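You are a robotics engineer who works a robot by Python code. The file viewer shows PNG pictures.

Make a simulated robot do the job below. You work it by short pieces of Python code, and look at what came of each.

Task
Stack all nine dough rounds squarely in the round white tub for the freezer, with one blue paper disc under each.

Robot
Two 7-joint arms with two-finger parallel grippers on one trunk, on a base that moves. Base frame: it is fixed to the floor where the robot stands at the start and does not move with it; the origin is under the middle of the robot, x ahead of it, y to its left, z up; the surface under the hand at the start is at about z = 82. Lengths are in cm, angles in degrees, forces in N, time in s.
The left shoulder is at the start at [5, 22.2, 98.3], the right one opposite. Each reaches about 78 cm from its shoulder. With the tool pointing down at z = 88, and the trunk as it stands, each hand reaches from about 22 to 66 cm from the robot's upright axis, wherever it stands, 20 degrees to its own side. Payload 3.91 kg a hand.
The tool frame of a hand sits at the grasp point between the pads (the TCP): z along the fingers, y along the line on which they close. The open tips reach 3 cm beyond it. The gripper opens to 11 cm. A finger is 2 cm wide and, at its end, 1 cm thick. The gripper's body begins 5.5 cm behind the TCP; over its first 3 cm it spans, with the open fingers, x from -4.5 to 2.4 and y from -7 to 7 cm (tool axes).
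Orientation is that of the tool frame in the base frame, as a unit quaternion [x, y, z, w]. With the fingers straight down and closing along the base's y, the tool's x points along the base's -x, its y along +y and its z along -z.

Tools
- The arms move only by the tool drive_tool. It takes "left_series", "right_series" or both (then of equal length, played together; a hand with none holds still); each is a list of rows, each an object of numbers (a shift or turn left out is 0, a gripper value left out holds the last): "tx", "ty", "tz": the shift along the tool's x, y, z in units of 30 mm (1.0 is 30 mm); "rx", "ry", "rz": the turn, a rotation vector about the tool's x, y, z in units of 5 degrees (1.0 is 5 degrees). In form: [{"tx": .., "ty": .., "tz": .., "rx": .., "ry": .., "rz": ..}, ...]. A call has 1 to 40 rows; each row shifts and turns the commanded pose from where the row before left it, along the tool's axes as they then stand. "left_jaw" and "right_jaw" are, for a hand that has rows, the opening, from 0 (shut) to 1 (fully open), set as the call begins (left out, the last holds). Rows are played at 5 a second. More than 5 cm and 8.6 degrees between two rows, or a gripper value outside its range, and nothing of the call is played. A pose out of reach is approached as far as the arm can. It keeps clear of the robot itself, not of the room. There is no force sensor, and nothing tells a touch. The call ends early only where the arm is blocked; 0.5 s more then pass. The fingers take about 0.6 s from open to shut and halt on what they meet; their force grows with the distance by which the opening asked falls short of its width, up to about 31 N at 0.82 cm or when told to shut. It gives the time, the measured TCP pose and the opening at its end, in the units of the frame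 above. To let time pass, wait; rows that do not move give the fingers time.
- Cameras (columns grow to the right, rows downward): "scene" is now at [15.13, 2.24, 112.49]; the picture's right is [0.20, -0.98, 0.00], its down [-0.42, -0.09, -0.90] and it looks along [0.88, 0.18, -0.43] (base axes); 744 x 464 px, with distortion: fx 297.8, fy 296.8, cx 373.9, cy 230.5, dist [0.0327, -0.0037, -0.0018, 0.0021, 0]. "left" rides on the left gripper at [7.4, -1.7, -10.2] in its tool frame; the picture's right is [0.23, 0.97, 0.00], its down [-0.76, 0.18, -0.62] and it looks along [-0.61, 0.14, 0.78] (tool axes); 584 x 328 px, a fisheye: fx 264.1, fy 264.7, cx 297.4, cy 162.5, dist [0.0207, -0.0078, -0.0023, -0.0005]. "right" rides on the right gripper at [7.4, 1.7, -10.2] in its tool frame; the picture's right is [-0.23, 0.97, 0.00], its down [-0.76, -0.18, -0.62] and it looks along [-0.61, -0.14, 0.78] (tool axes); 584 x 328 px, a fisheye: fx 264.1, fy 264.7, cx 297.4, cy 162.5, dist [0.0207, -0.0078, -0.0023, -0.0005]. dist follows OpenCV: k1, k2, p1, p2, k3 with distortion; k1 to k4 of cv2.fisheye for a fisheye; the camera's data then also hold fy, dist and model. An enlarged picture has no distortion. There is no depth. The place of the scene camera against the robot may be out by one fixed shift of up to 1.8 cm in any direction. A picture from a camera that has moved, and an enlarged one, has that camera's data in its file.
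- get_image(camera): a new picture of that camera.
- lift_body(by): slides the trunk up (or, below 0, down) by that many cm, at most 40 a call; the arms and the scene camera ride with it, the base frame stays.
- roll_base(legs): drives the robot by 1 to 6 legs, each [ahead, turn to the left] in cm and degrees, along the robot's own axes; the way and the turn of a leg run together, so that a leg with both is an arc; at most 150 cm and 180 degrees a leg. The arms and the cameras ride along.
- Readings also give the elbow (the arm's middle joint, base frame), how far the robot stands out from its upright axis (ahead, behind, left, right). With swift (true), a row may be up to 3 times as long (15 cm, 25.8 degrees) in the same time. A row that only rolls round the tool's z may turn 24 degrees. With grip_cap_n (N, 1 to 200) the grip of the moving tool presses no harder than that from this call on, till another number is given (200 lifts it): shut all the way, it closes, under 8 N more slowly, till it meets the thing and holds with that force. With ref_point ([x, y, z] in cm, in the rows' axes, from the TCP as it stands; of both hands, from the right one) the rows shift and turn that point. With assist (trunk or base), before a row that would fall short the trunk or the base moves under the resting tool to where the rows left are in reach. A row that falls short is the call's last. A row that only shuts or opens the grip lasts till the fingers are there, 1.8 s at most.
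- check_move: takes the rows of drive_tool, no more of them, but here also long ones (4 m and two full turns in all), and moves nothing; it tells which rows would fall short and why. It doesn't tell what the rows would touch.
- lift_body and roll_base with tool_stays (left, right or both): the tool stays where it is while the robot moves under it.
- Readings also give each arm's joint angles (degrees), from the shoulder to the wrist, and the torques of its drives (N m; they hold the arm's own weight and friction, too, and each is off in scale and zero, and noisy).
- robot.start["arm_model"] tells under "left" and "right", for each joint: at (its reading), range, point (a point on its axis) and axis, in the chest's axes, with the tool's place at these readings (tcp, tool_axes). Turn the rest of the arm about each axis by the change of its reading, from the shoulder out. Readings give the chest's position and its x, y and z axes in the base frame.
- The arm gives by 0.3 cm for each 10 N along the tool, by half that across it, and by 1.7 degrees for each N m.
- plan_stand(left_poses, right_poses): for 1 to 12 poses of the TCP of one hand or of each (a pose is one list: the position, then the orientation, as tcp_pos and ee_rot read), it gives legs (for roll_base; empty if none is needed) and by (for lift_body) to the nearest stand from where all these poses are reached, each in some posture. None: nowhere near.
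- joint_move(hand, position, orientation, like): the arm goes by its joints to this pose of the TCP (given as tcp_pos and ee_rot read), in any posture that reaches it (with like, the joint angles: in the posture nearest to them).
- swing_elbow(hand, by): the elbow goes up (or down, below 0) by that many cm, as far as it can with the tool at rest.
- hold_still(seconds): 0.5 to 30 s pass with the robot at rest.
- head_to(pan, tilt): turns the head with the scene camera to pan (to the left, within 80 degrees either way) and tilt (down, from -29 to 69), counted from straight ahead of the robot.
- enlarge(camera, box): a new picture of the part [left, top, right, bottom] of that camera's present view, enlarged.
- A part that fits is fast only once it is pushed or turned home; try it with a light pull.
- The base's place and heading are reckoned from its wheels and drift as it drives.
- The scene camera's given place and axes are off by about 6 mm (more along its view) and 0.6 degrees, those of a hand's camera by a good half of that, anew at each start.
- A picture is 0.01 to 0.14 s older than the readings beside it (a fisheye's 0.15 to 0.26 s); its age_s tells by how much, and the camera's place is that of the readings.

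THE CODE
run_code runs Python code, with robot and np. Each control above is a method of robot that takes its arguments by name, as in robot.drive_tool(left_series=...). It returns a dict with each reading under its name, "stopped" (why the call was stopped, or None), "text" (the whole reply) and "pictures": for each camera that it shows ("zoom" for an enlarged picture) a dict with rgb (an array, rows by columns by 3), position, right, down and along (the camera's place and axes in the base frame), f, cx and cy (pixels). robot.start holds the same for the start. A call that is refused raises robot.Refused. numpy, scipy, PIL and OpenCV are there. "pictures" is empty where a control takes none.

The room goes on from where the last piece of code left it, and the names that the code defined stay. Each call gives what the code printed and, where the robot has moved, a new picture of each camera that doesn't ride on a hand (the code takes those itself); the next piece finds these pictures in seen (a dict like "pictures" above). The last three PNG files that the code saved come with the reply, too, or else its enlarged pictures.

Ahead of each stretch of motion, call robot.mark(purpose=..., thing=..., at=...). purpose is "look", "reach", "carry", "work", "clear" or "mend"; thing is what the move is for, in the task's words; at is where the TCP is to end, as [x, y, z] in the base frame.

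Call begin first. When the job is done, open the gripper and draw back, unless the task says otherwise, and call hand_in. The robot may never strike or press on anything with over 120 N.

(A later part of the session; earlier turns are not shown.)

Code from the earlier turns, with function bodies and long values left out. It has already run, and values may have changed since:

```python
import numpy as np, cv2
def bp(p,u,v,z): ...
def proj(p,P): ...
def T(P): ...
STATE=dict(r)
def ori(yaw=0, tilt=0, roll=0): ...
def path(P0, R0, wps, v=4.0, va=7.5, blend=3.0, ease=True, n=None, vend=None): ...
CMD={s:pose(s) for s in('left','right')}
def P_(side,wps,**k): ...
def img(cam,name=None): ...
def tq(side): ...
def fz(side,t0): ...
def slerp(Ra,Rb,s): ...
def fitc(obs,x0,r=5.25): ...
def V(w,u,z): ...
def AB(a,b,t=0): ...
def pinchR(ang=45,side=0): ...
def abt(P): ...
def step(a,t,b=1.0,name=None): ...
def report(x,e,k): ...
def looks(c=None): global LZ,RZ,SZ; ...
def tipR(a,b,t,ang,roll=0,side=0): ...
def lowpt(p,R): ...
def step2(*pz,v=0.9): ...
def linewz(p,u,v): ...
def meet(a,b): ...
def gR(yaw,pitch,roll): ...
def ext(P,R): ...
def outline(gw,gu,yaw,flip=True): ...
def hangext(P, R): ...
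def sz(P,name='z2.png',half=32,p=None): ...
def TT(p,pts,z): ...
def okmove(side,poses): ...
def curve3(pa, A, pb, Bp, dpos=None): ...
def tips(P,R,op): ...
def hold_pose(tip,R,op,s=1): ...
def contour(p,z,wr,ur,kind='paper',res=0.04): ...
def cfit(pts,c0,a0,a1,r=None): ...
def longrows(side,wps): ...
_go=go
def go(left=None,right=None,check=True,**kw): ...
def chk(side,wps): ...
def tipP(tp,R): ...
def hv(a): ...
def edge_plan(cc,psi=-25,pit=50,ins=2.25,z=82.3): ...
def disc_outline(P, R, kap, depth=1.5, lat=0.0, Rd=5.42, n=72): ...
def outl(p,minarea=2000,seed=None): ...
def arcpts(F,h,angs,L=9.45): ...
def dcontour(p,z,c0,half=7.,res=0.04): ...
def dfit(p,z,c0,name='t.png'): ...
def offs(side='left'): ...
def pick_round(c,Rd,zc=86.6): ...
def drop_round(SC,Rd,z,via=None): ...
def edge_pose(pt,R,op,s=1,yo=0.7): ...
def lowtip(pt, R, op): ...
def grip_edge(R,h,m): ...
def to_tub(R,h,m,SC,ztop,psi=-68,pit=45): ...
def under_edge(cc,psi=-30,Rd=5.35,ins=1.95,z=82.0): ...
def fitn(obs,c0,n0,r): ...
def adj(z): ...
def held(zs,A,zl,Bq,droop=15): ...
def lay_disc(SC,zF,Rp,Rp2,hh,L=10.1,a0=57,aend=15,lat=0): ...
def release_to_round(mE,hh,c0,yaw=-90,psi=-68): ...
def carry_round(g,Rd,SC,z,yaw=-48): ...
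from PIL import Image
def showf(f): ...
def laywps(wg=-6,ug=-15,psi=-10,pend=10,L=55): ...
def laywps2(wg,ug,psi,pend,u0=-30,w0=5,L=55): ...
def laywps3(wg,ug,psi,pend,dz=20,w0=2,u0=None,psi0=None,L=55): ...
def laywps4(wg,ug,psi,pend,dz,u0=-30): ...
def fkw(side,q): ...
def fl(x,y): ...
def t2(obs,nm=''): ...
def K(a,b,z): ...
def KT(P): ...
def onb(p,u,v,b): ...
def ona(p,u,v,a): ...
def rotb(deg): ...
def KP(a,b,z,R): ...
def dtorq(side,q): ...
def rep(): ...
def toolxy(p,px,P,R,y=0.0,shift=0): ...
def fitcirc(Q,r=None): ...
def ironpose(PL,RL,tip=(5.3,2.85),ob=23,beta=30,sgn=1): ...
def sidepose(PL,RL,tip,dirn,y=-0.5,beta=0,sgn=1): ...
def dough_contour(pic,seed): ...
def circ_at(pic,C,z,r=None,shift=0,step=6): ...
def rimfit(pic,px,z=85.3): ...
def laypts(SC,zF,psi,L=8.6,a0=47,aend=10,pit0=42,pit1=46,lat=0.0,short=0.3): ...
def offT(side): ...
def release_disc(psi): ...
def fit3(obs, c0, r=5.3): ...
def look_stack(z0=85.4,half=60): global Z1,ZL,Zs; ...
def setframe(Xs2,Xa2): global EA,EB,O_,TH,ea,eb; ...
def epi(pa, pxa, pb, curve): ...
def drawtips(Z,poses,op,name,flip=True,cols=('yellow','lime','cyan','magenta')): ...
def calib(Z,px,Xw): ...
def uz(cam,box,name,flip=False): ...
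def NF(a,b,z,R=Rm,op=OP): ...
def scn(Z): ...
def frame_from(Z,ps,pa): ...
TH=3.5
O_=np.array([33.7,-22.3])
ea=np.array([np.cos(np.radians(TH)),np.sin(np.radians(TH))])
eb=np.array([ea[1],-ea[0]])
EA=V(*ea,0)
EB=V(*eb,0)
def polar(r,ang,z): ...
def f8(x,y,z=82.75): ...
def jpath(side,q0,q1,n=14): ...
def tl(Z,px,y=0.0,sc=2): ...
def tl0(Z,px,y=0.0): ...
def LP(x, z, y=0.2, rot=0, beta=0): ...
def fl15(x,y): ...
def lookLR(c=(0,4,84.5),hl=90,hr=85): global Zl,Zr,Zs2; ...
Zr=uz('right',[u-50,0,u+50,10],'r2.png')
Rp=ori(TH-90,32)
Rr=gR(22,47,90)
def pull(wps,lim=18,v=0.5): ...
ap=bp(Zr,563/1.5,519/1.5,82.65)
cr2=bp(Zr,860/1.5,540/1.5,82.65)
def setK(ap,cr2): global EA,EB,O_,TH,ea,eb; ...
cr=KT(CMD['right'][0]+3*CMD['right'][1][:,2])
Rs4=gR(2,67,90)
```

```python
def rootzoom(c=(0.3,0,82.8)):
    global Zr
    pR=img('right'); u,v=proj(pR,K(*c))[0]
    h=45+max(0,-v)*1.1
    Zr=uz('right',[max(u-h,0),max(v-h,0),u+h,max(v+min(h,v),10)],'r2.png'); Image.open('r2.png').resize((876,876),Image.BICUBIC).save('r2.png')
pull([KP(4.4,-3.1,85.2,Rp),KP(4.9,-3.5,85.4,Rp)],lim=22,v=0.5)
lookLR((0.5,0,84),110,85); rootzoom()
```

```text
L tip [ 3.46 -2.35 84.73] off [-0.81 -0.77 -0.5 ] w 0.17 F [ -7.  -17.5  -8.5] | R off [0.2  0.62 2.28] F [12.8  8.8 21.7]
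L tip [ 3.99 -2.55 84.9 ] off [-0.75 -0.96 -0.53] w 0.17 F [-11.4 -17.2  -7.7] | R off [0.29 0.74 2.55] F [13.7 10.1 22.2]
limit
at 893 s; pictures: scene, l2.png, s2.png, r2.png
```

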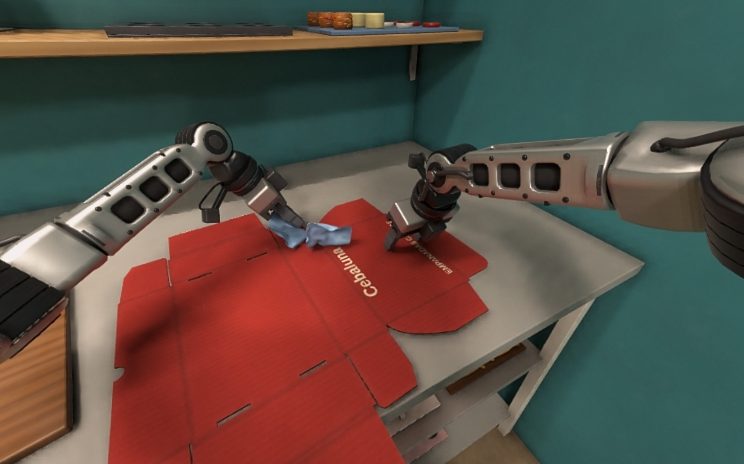

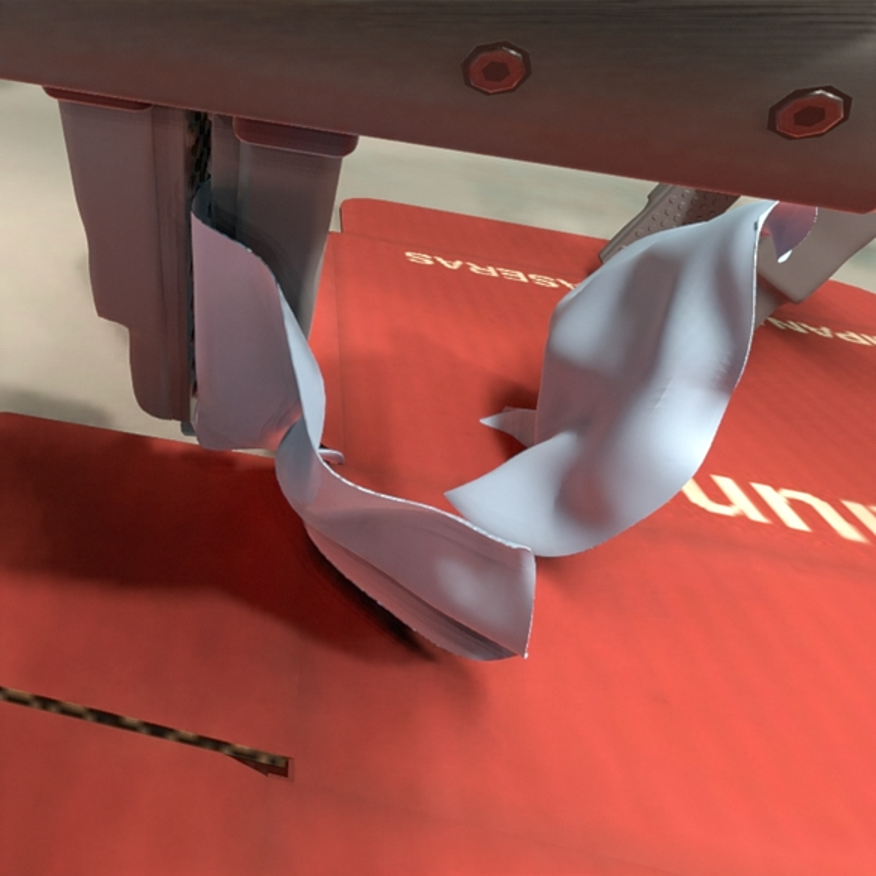

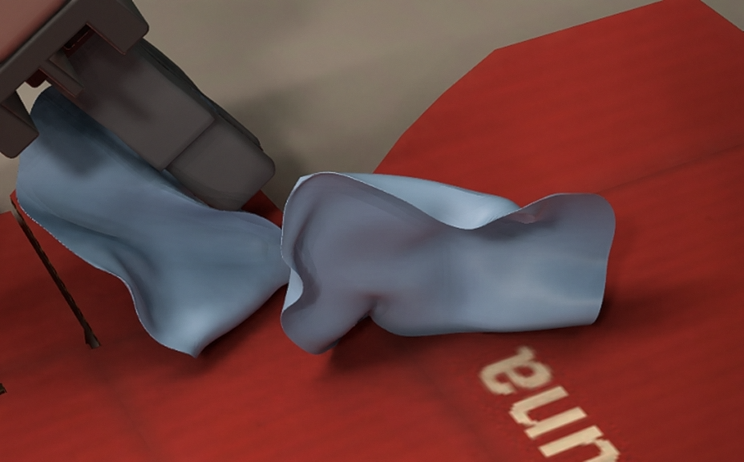

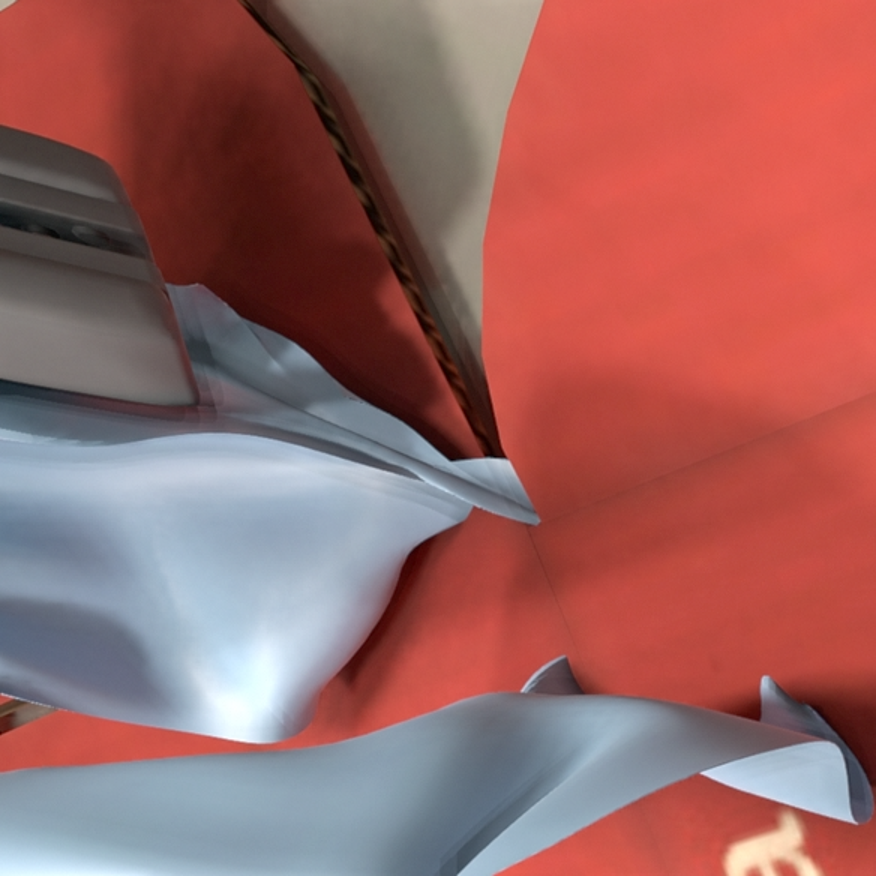

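```python
ap=bp(Zr,531/1.5,524/1.5,82.8); print(KT(ap))
pull([KP(3.0,-2.2,84.6,Rp)],lim=30,v=0.8)
rootzoom(); Image.open('r2.png').save('r1.png')
pull([KP(1.8,-3.2,84.6,Rp),KP(1.6,-4.2,84.7,Rp),KP(1.7,-5.0,84.8,Rp)],lim=11,v=0.6)
lookLR((0.5,0,84),110,85); rootzoom(); Image.open('r1.png').save('r1.png')
```

```text
[ 0.56 -0.52 82.8 ]
L tip [ 2.94 -2.51 84.56] off [-0.07  0.32 -0.04] w 0.16 F [ 0.2 -0.1  0.2] | R off [0.28 0.76 2.51] F [13.8  8.8 20.5]
L tip [ 1.66 -3.22 84.37] off [-0.13  0.03 -0.23] w 0.16 F [ 2.5 -5.2 -1.9] | R off [0.28 0.65 2.36] F [12.1  8.6 20.9]
L tip [ 1.55 -4.38 84.61] off [-0.06  0.18 -0.09] w 0.16 F [ 4.6 -6.7 -2.2] | R off [0.28 0.65 2.36] F [10.7  9.1 21.9]
L tip [ 1.63 -5.05 84.76] off [-0.07  0.06 -0.04] w 0.16 F [ 4.1 -6.7 -2.1] | R off [0.28 0.65 2.36] F [10.8  9.1 21.8]
at 897 s; pictures: scene, s2.png, r2.png, r1.png
```

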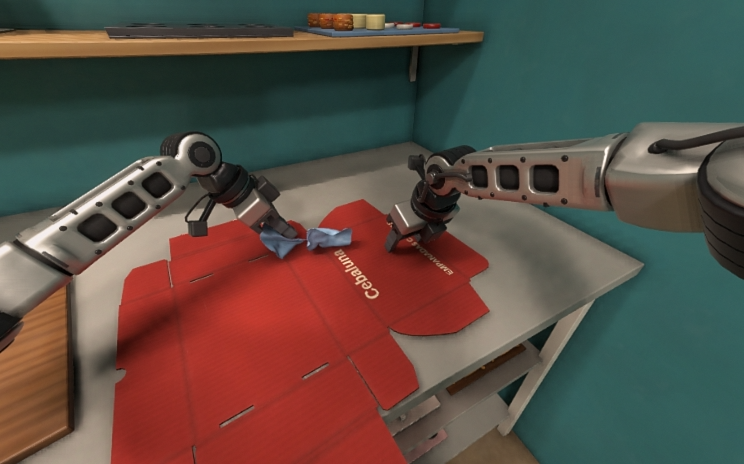

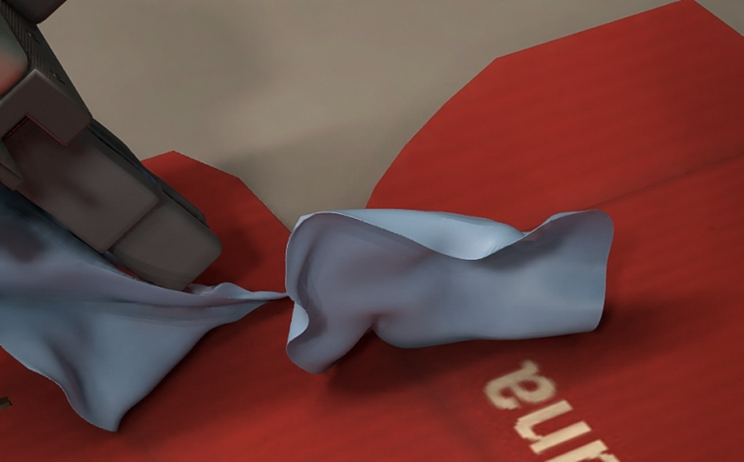

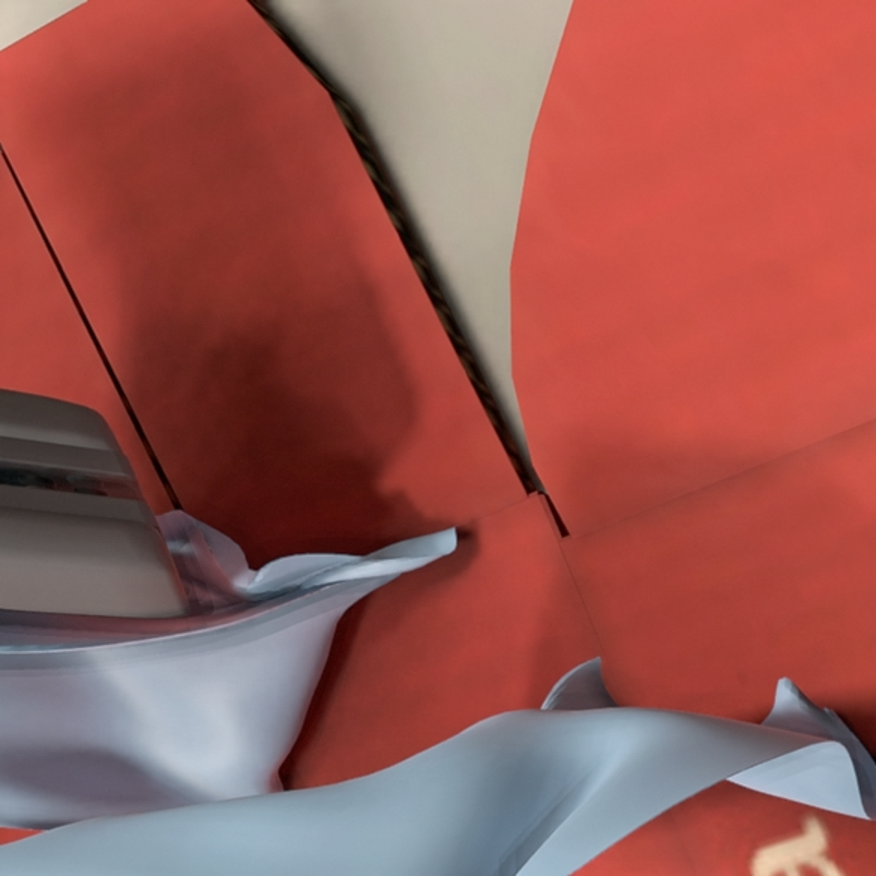

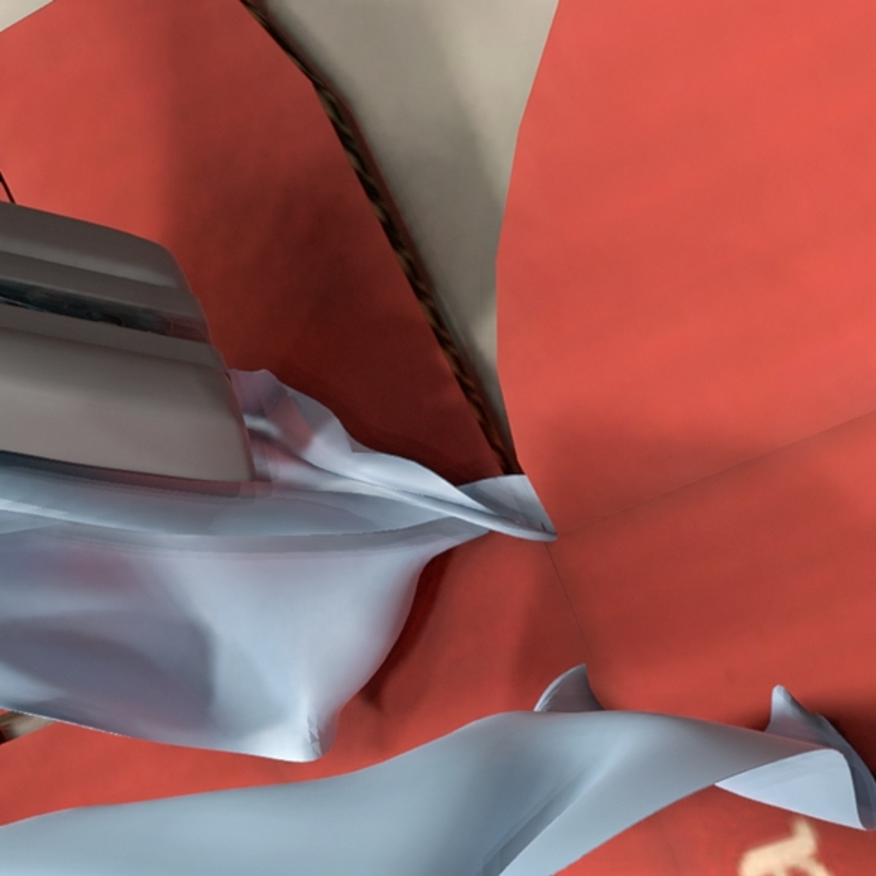

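```python
pL=img('left'); u,v=proj(pL,K(0.3,-3,83.3))[0]
Zl=uz('left',[u-110,max(v-110,0),u+110,v+110],'l2.png',flip=True); Image.open('l2.png').resize((876,876),Image.BICUBIC).save('l2.png')
Zs2=sz(K(0,-4,84),'s2.png',half=24)
X=bp(Zr,400/1.5,570/1.5,83); pR=img('right'); u,v=proj(pR,X)[0]; print(u,v,KT(X))
h=25+max(0,-v)*1.1
Zr2=uz('right',[u-h,max(v-h,0),u+h,max(v+min(h,v),10)],'r2.png'); Image.open('r2.png').resize((876,876),Image.BICUBIC).save('r2.png')
```

```text
74.12318000004845 56.110300837874846 [ 0.46 -3.04 83.  ]
at 897 s; pictures: l2.png, s2.png, r2.png
```

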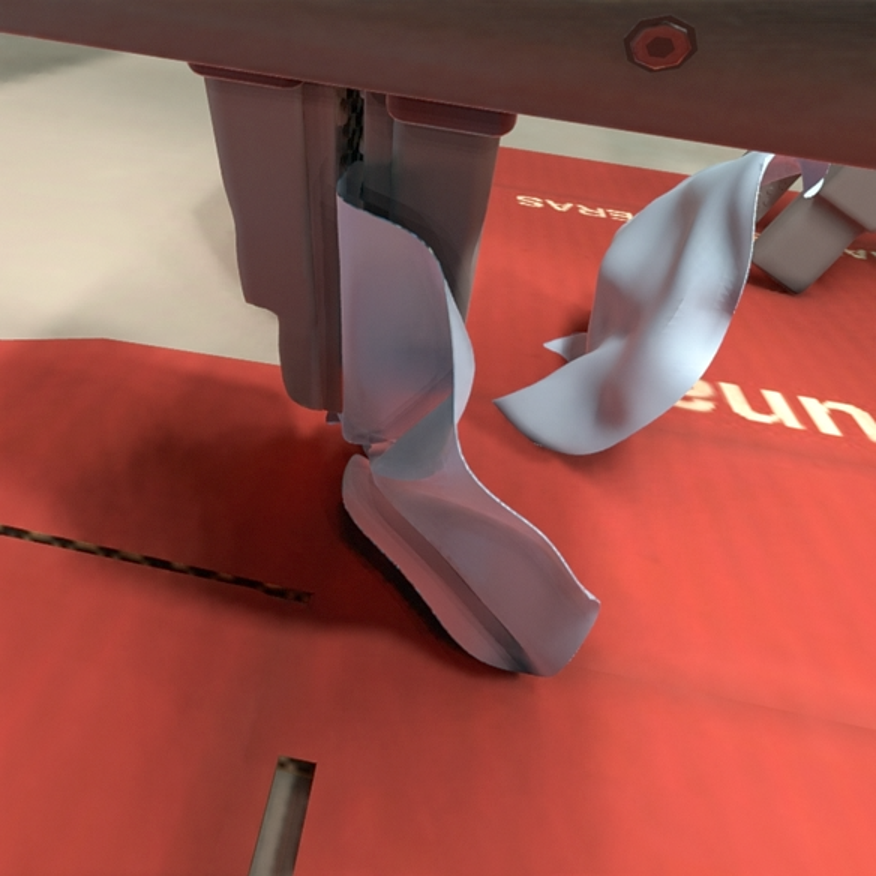

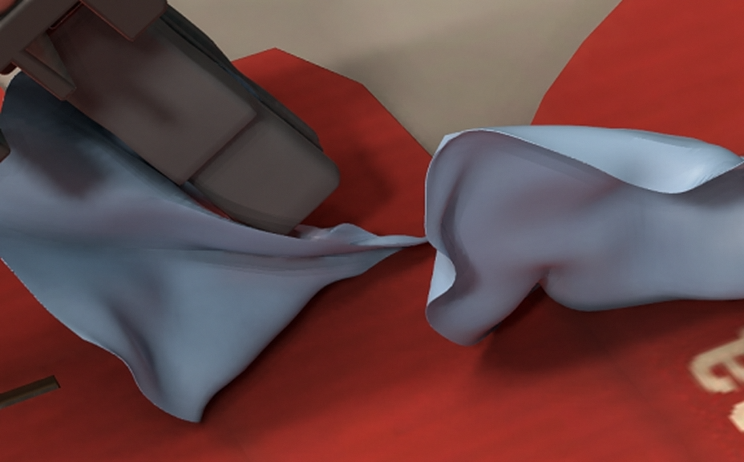

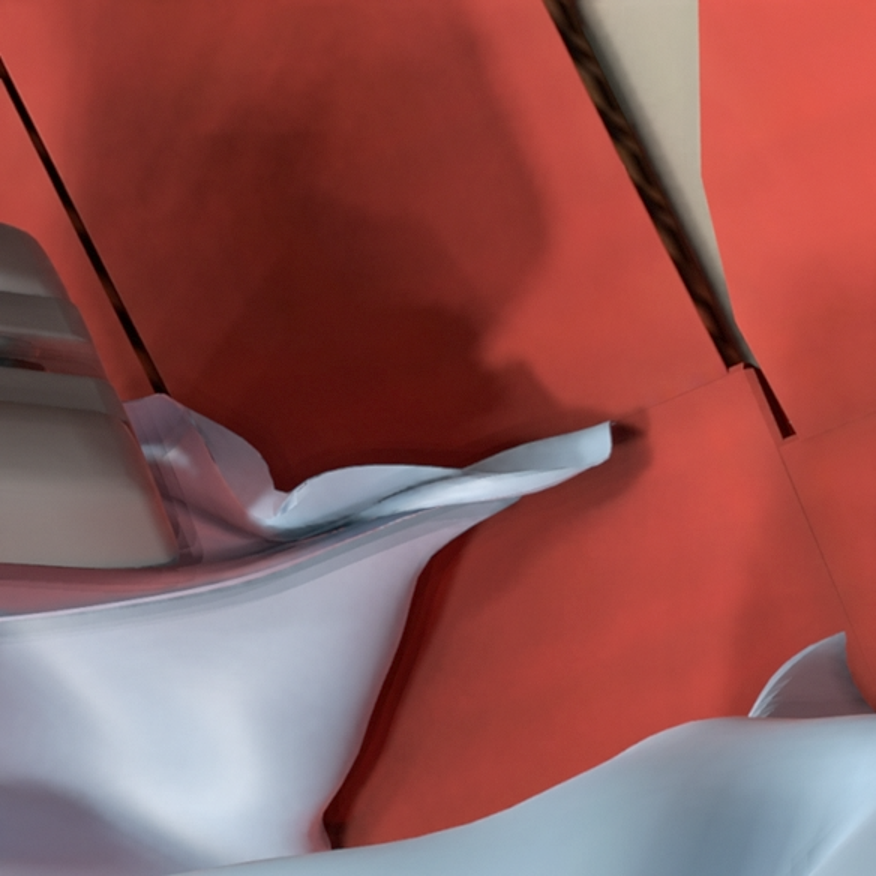

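```python
pull([KP(1.7,-4.6,86.0,Rp),KP(1.7,-4.2,87.3,Rp)],lim=10,v=0.6)
lookLR((0.5,-3,84.5),110,85); rootzoom((0.5,-2,83))
```

```text
L tip [ 1.67 -4.75 85.78] off [-0.04  0.15 -0.22] w 0.16 F [ 0.7 -3.1 -2.4] | R off [0.28 0.65 2.36] F [11.7  8.8 21.3]
L tip [ 1.81 -4.34 87.09] off [ 0.11  0.16 -0.22] w 0.16 F [ 1.1 -5.5 -5.1] | R off [0.27 0.63 2.37] F [11.9  8.7 20.9]
at 900 s; pictures: scene, l2.png, s2.png, r2.png
```

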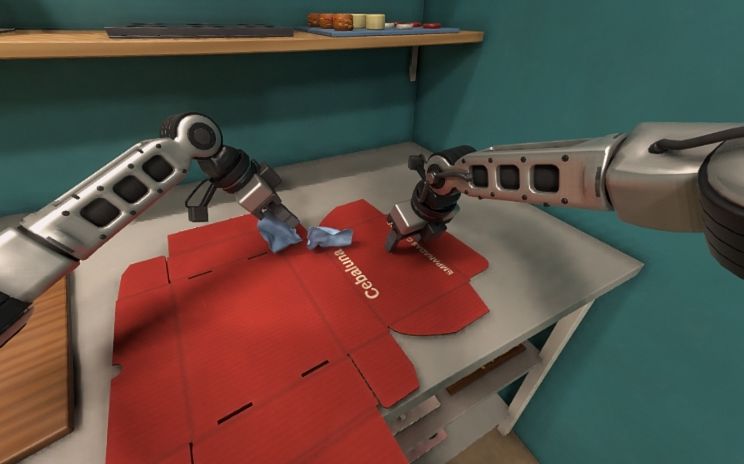

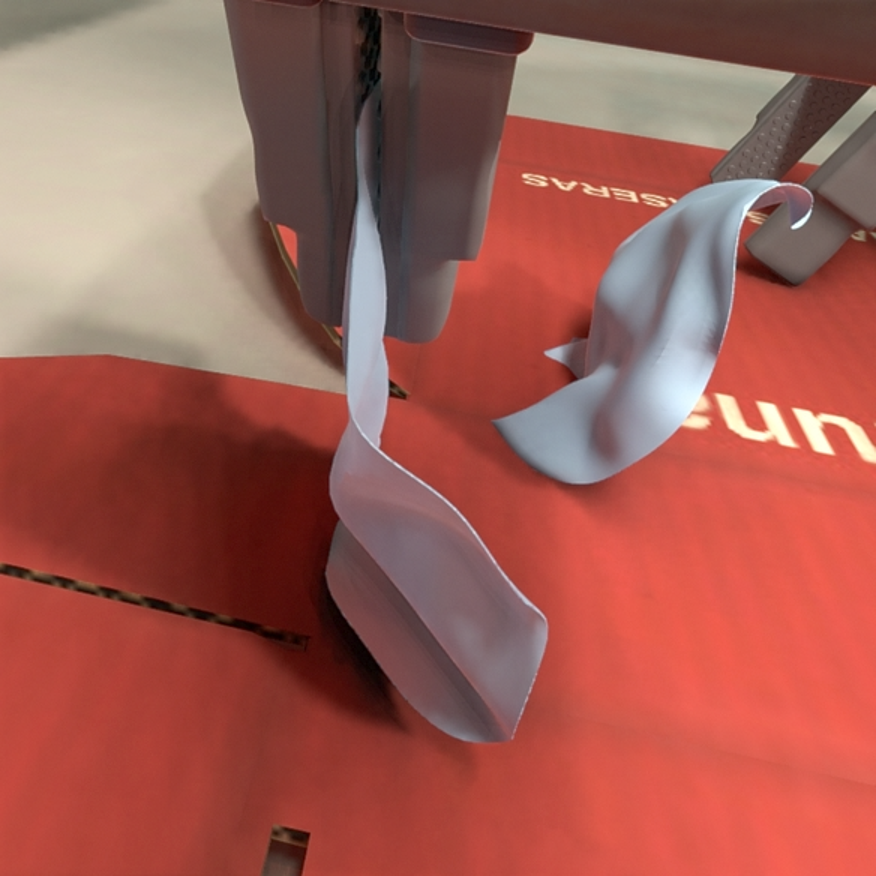

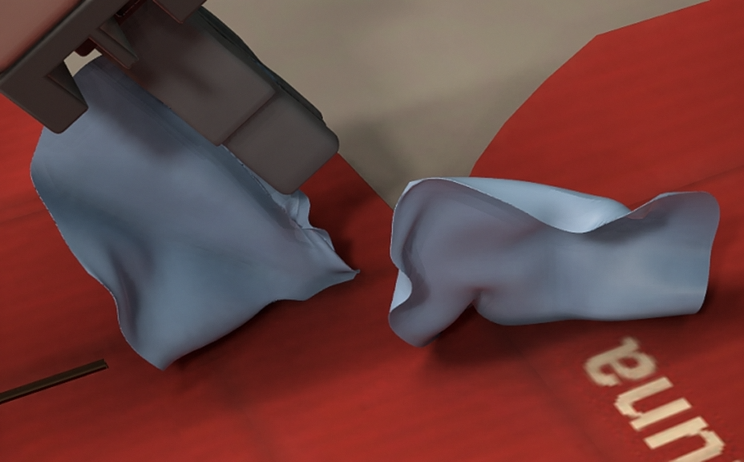

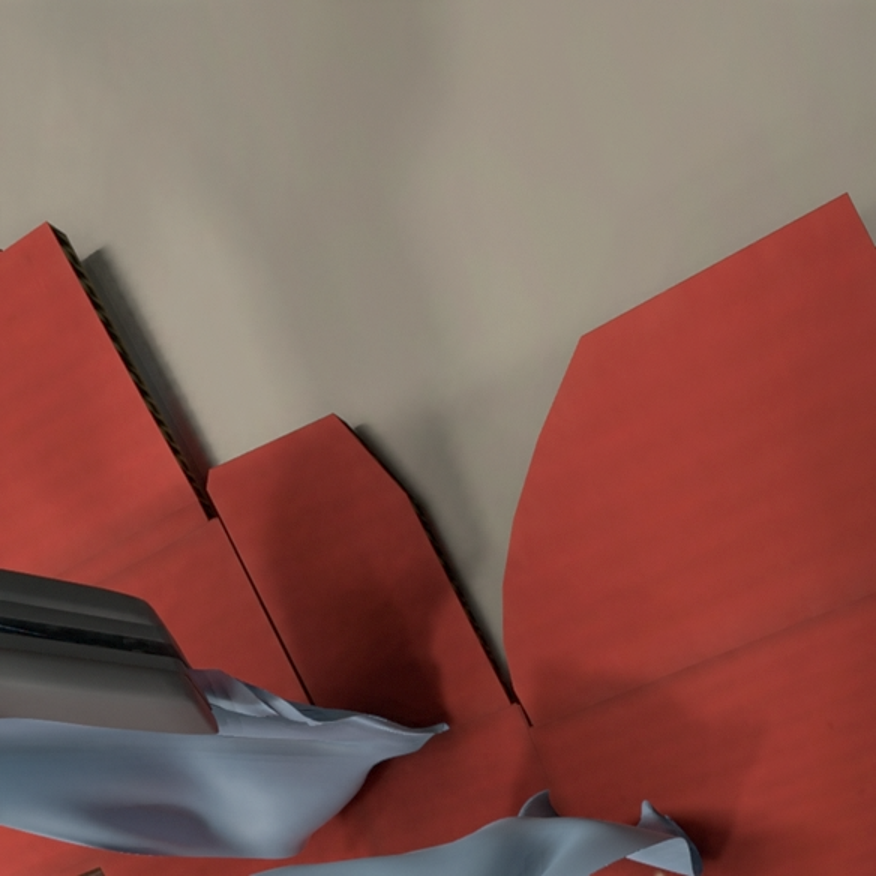

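```python
Rs5=gR(14,66,90)
pr=P_('right',[KP(-10.5,14,85.3,Rs4),KP(-15,3,87,slerp(Rs4,Rs5,0.6)),KP(-14.5,-8,85,Rs5),KP(-14.5,-8,83.3,Rs5)],v=3,blend=1.5)
print(chk('right',pr+path(*pr[-1],[KP(-14.5,-8,80.2,Rs5)])))
_go(left=P_('left',[KP(2.0,-3.6,84.5,Rp)],v=0.9),quiet=True); rep()
go(right=pr,quiet=True)
T0l=tq('left').copy(); T0r=tq('right').copy()
_go(right=P_('right',[KP(-14.5,-8,80.4,Rs5)],v=0.7),quiet=True); rep(); print(STATE['right_joint angles'])
def lookLR(c=(0,4,84.5),hl=90,hr=45):
    global Zl,Zr,Zs2
    pL=img('left'); u,v=proj(pL,K(*c))[0]
    def box(u,v,h): return [max(u-h,0),v-h,u+h,v+h] if v>h else [max(u-h,0),0,u+h,max(2*v,10)]
    Zl=uz('left',box(u,v,hl),'l2.png',flip=True); Image.open('l2.png').resize((876,876),Image.BICUBIC).save('l2.png')
    pR=img('right'); u,v=proj(pR,K(*c))[0]; h=hr+max(0,-v)*1.1
    Zr=uz('right',box(u,v,h),'r2.png'); Image.open('r2.png').resize((876,876),Image.BICUBIC).save('r2.png')
    Zs2=sz(K(*c),'s2.png',half=30)
lookLR((1,-2,83.5),110,60)
```

```text
every row is in reach
L tip [ 2.01 -3.82 84.62] off [-0.    0.23  0.12] w 0.16 F [-0.4 -0.   2.6] | R off [0.27 0.63 2.35] F [13.1  8.3 20.2]
L tip [ 1.84 -3.84 84.44] off [-0.17  0.23 -0.06] w 0.16 F [ 0.1  0.4 -0.1] | R off [-0.16  0.35  2.33] F [-2.   5.7 28.3]
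[106.6, -11.5, -119.3, 81.8, -86.3, 39.7, 42.0]
at 905 s; pictures: scene, l2.png, r2.png, s2.png
```

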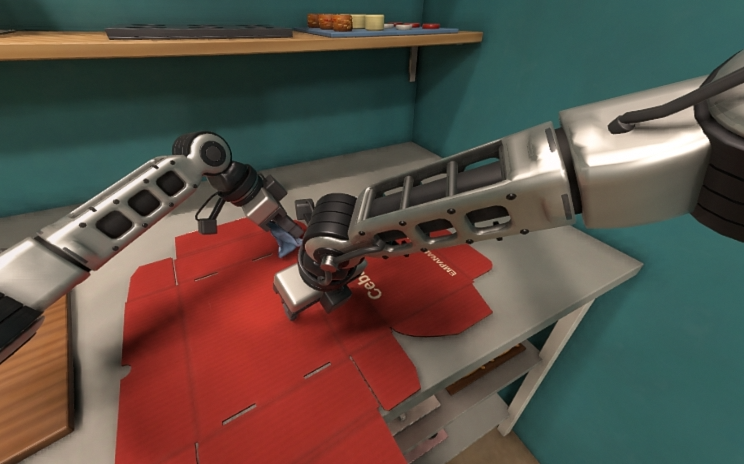

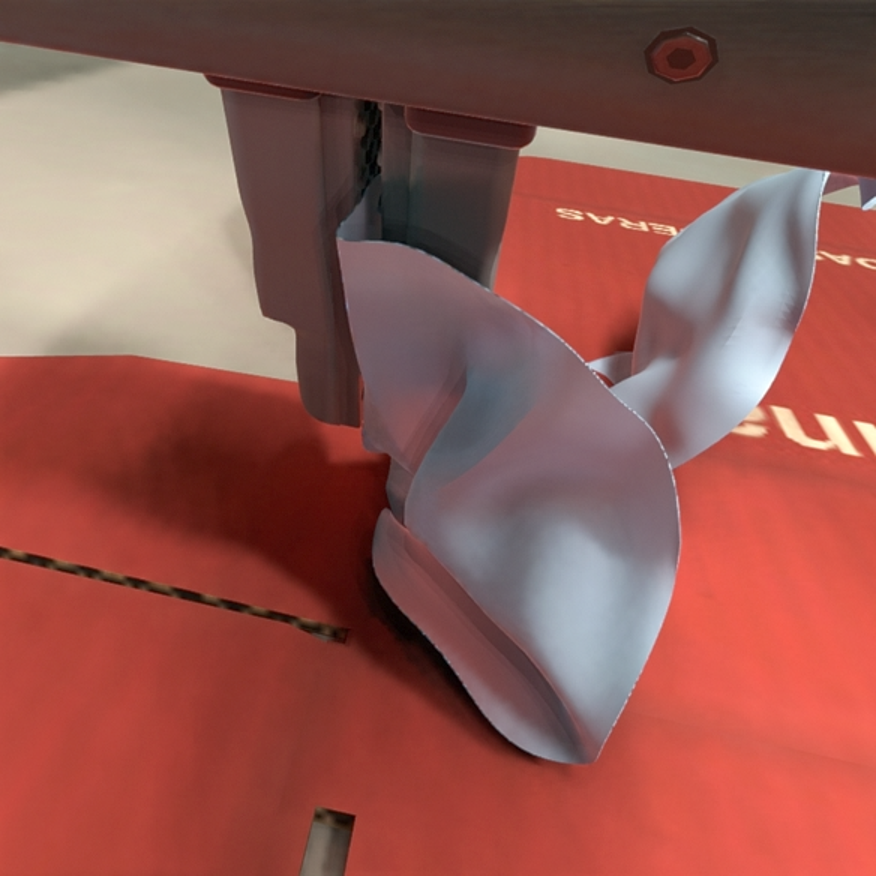

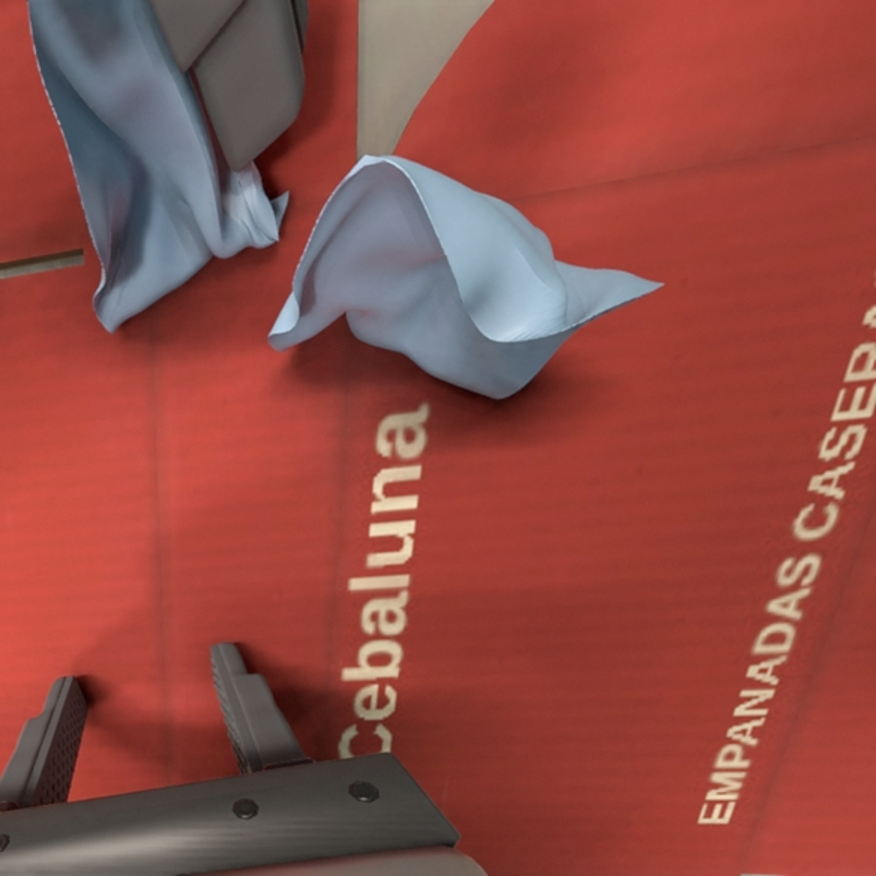

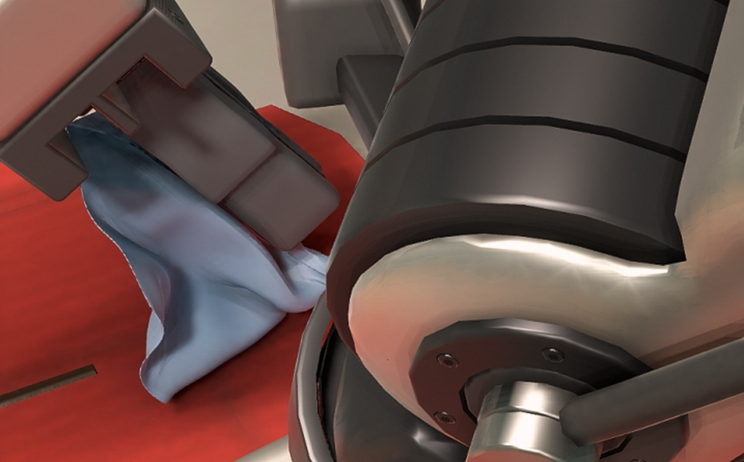

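```python
def rk(x,y,z=82.65): return KT(bp(Zr,x/1.5,y/1.5,z)).round(2)
for nm,xy in dict(h1=(348,400),h2=(332,720),c1=(530,197),c2=(870,140),lf1=(358,5),lf2=(358,150),ob=(400,140),ob2=(492,3),end=(278,240),e2=(215,258),e3=(110,330),pt=(288,192)).items(): print(nm,rk(*xy))
```

```text
h1 [-5.22 -0.68 82.65]
h2 [-16.96  -0.54  82.65]
c1 [-0.4   4.38 82.65]
c2 [-0.51 13.05 82.65]
lf1 [ 4.87 -1.08 82.65]
lf2 [ 1.57 -0.84 82.65]
ob [ 1.6   0.4  82.65]
ob2 [ 4.21  2.63 82.65]
end [-0.32 -3.25 82.65]
e2 [-0.5  -5.35 82.65]
e3 [-2.04 -9.18 82.65]
pt [ 0.88 -2.96 82.65]
at 905 s; pictures: none, as the robot has not moved
```

```python
setK(K(-0.35,-0.7,82.65),K(-0.55,13,82.65)); rep()
Rp=ori(TH-90,32)
pull([KP(4.2,0.0,84.4,Rp),KP(5.0,1.2,84.4,Rp),KP(5.8,1.9,84.5,Rp)],lim=12,v=0.7)
lookLR((2,-1,83.5),110,50)
```

```text
[ 34.7  -20.56] 3.806489783578603
L tip [ 2.14 -3.17 84.44] off [-0.17  0.23 -0.06] w 0.16 F [ 0.1  0.4 -0.1] | R off [-0.16  0.35  2.33] F [-2.   5.7 28.3]
L tip [ 4.08 -0.24 84.38] off [-0.12  0.24 -0.02] w 0.16 F [-2.1  4.1 -0.4] | R off [-0.15  0.35  2.33] F [-3.1  4.8 28.2]
L tip [ 4.94  0.97 84.35] off [-0.06  0.22 -0.04] w 0.16 F [-1.5  4.6 -2.3] | R off [-0.15  0.35  2.33] F [-3.4  4.9 28.3]
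L tip [ 5.44  1.59 84.34] off [-0.34  0.27 -0.15] w 0.17 F [-4.8  8.1 -2.8] | R off [-0.08  0.14  2.23] F [-0.7  4.8 26.9]
at 909 s; pictures: scene, l2.png, r2.png, s2.png
```

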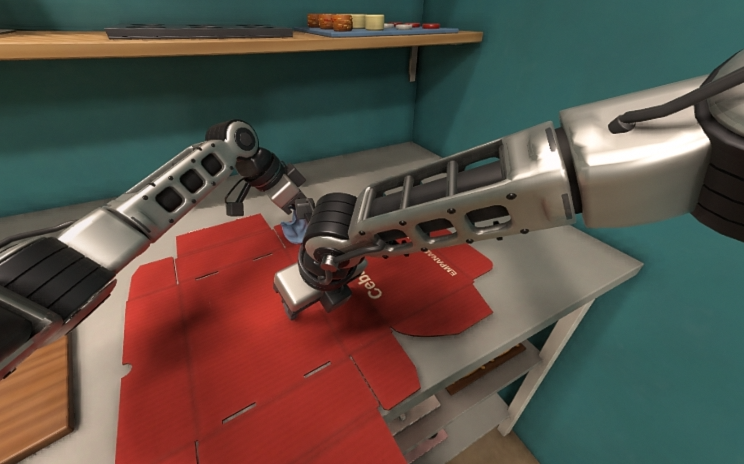

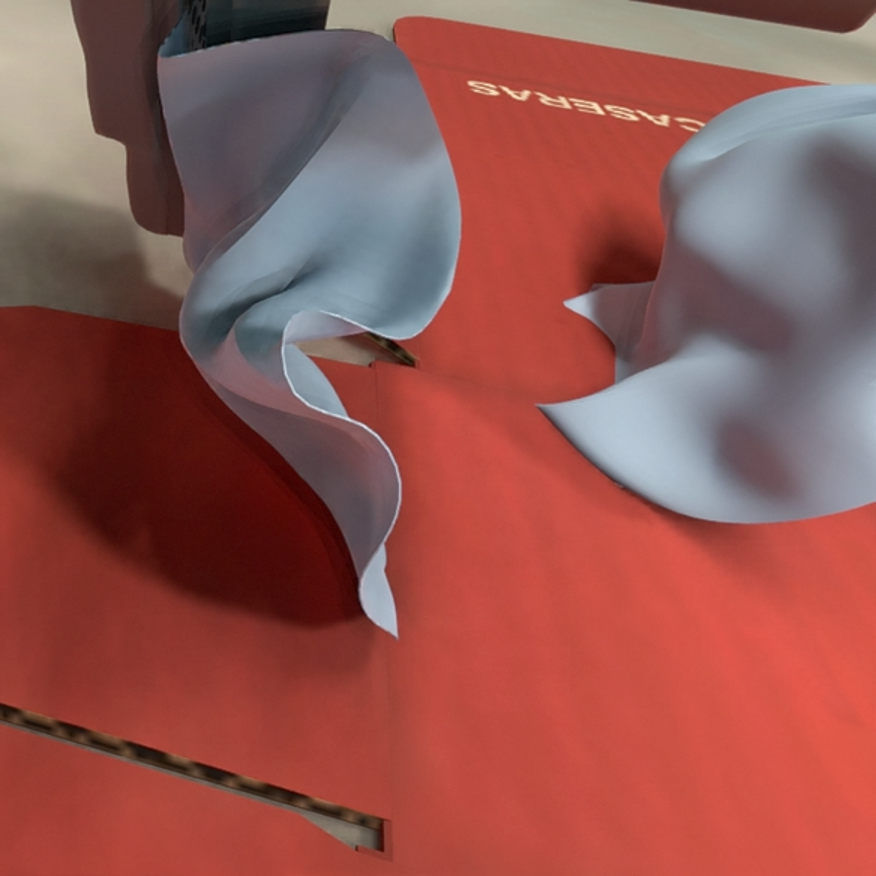

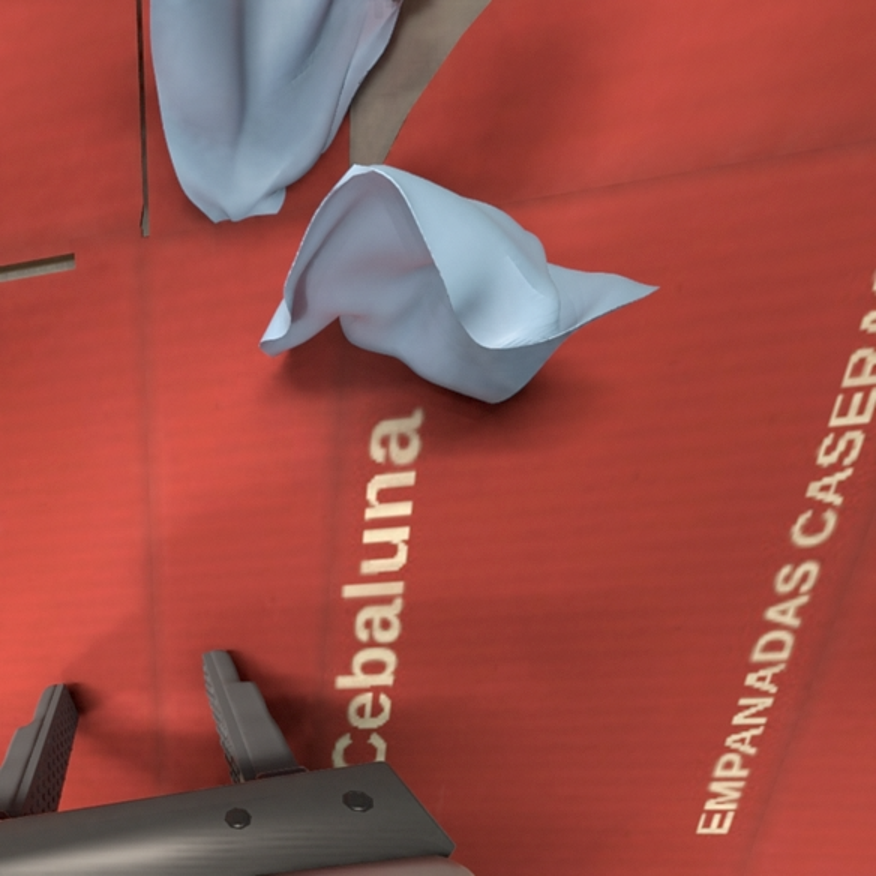

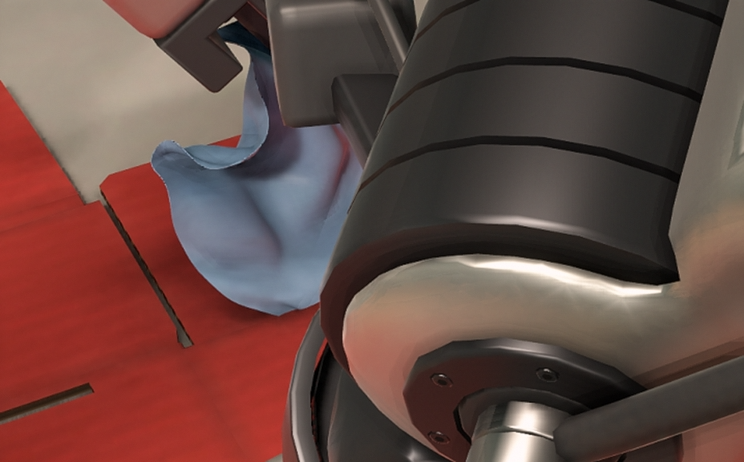

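```python
pull([KP(4.0,3.6,84.9,Rp),KP(3.8,4.8,84.9,Rp),KP(3.9,5.8,84.9,Rp)],lim=12,v=0.7)
lookLR((1.5,-1,83.5),100,60)
```

```text
L tip [ 3.83  3.21 84.76] off [-0.18  0.36 -0.12] w 0.16 F [-1.3  7.2 -4.4] | R off [-0.14  0.13  2.22] F [-1.1  3.5 27.1]
L tip [ 3.55  4.41 84.78] off [-0.25  0.35 -0.1 ] w 0.16 F [-1.7  9.5 -4.1] | R off [-0.13  0.13  2.22] F [-1.4  3.6 27.6]
L tip [ 3.83  5.43 84.76] off [-0.08  0.34 -0.12] w 0.16 F [-2.9 10.9 -4.1] | R off [-0.13  0.13  2.22] F [ 0.2  3.6 26.1]
limit
at 913 s; pictures: scene, l2.png, r2.png, s2.png
```

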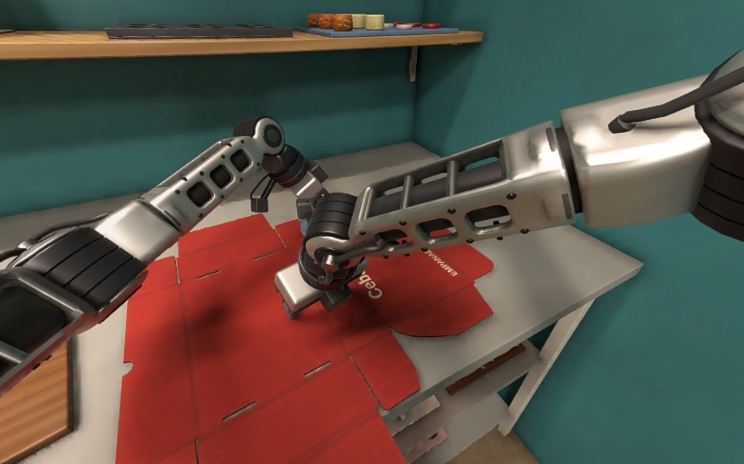

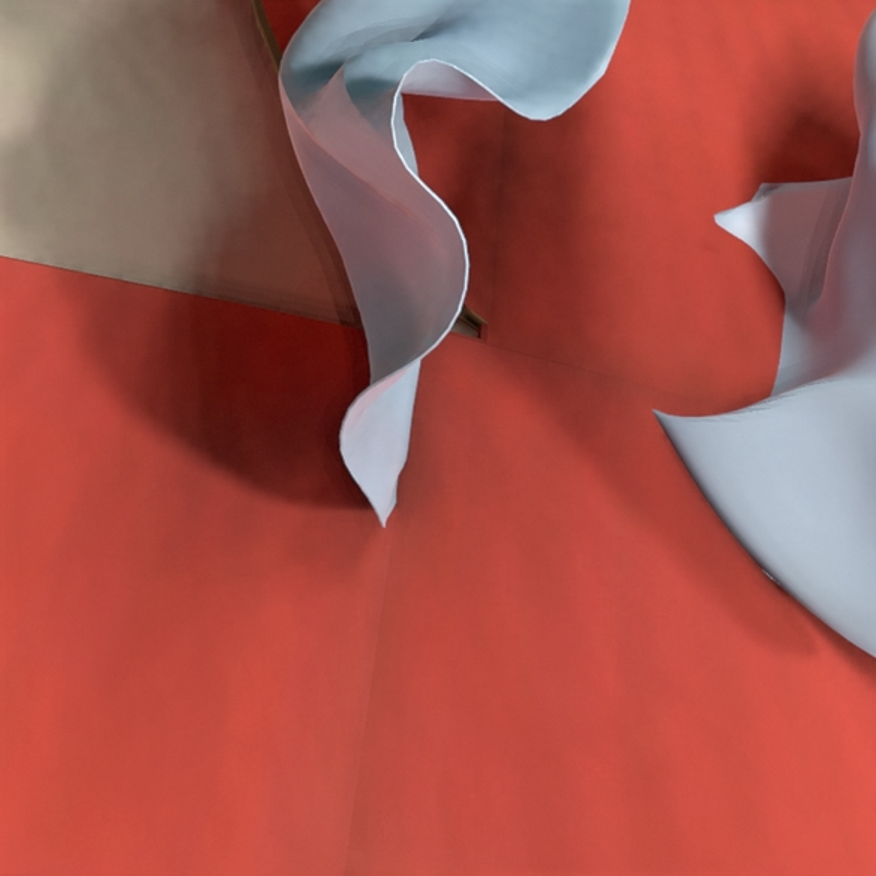

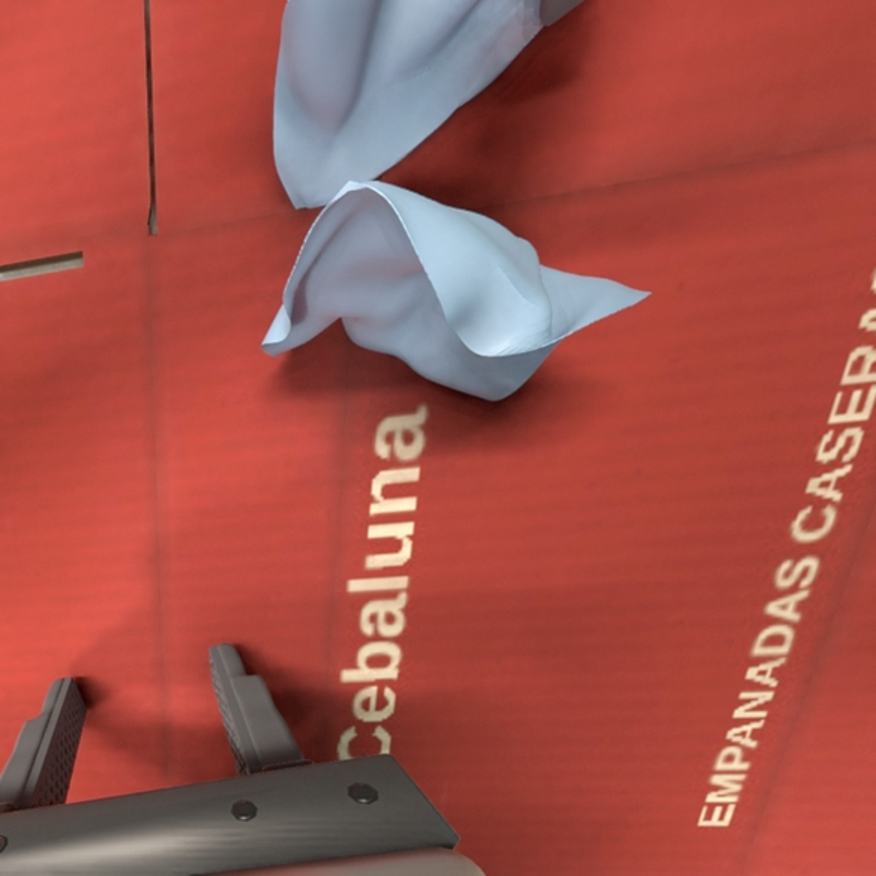

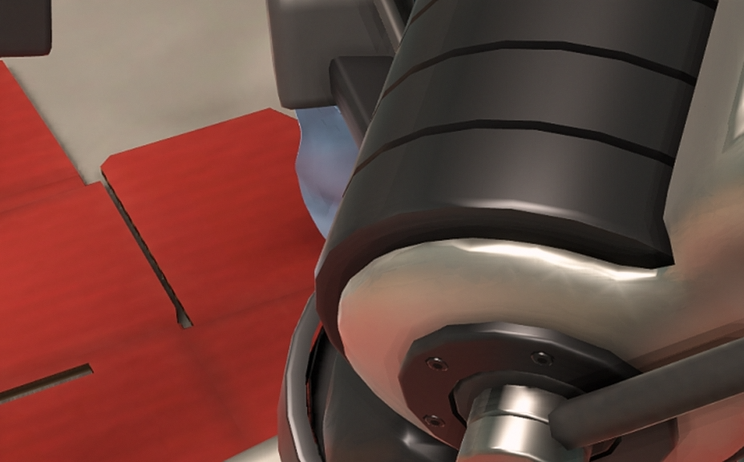

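```python
pull([KP(4.2,6.9,84.9,Rp)],lim=16,v=0.6)
lookLR((1.5,0,83.5),90,60); Image.open('l2.png').save('l1.png')
pull([KP(5.0,7.4,84.9,Rp)],lim=16,v=0.6)
lookLR((1.5,0,83.5),90,60); Image.open('l1.png').save('l1.png'); Image.open('l2.png').save('l2.png'); Image.open('r2.png').save('r2.png')
```

```text
L tip [ 3.9   6.5  84.67] off [-0.31  0.35 -0.21] w 0.17 F [-4.4 12.9 -5. ] | R off [0.04 0.03 2.31] F [ 1.1  1.6 25.7]
L tip [ 4.53  6.89 84.7 ] off [-0.47  0.44 -0.17] w 0.17 F [-8.  15.5 -5.6] | R off [-0.04 -0.16  2.22] F [ 2.6 -0.1 24.9]
limit
at 920 s; pictures: scene, l1.png, l2.png, r2.png
```

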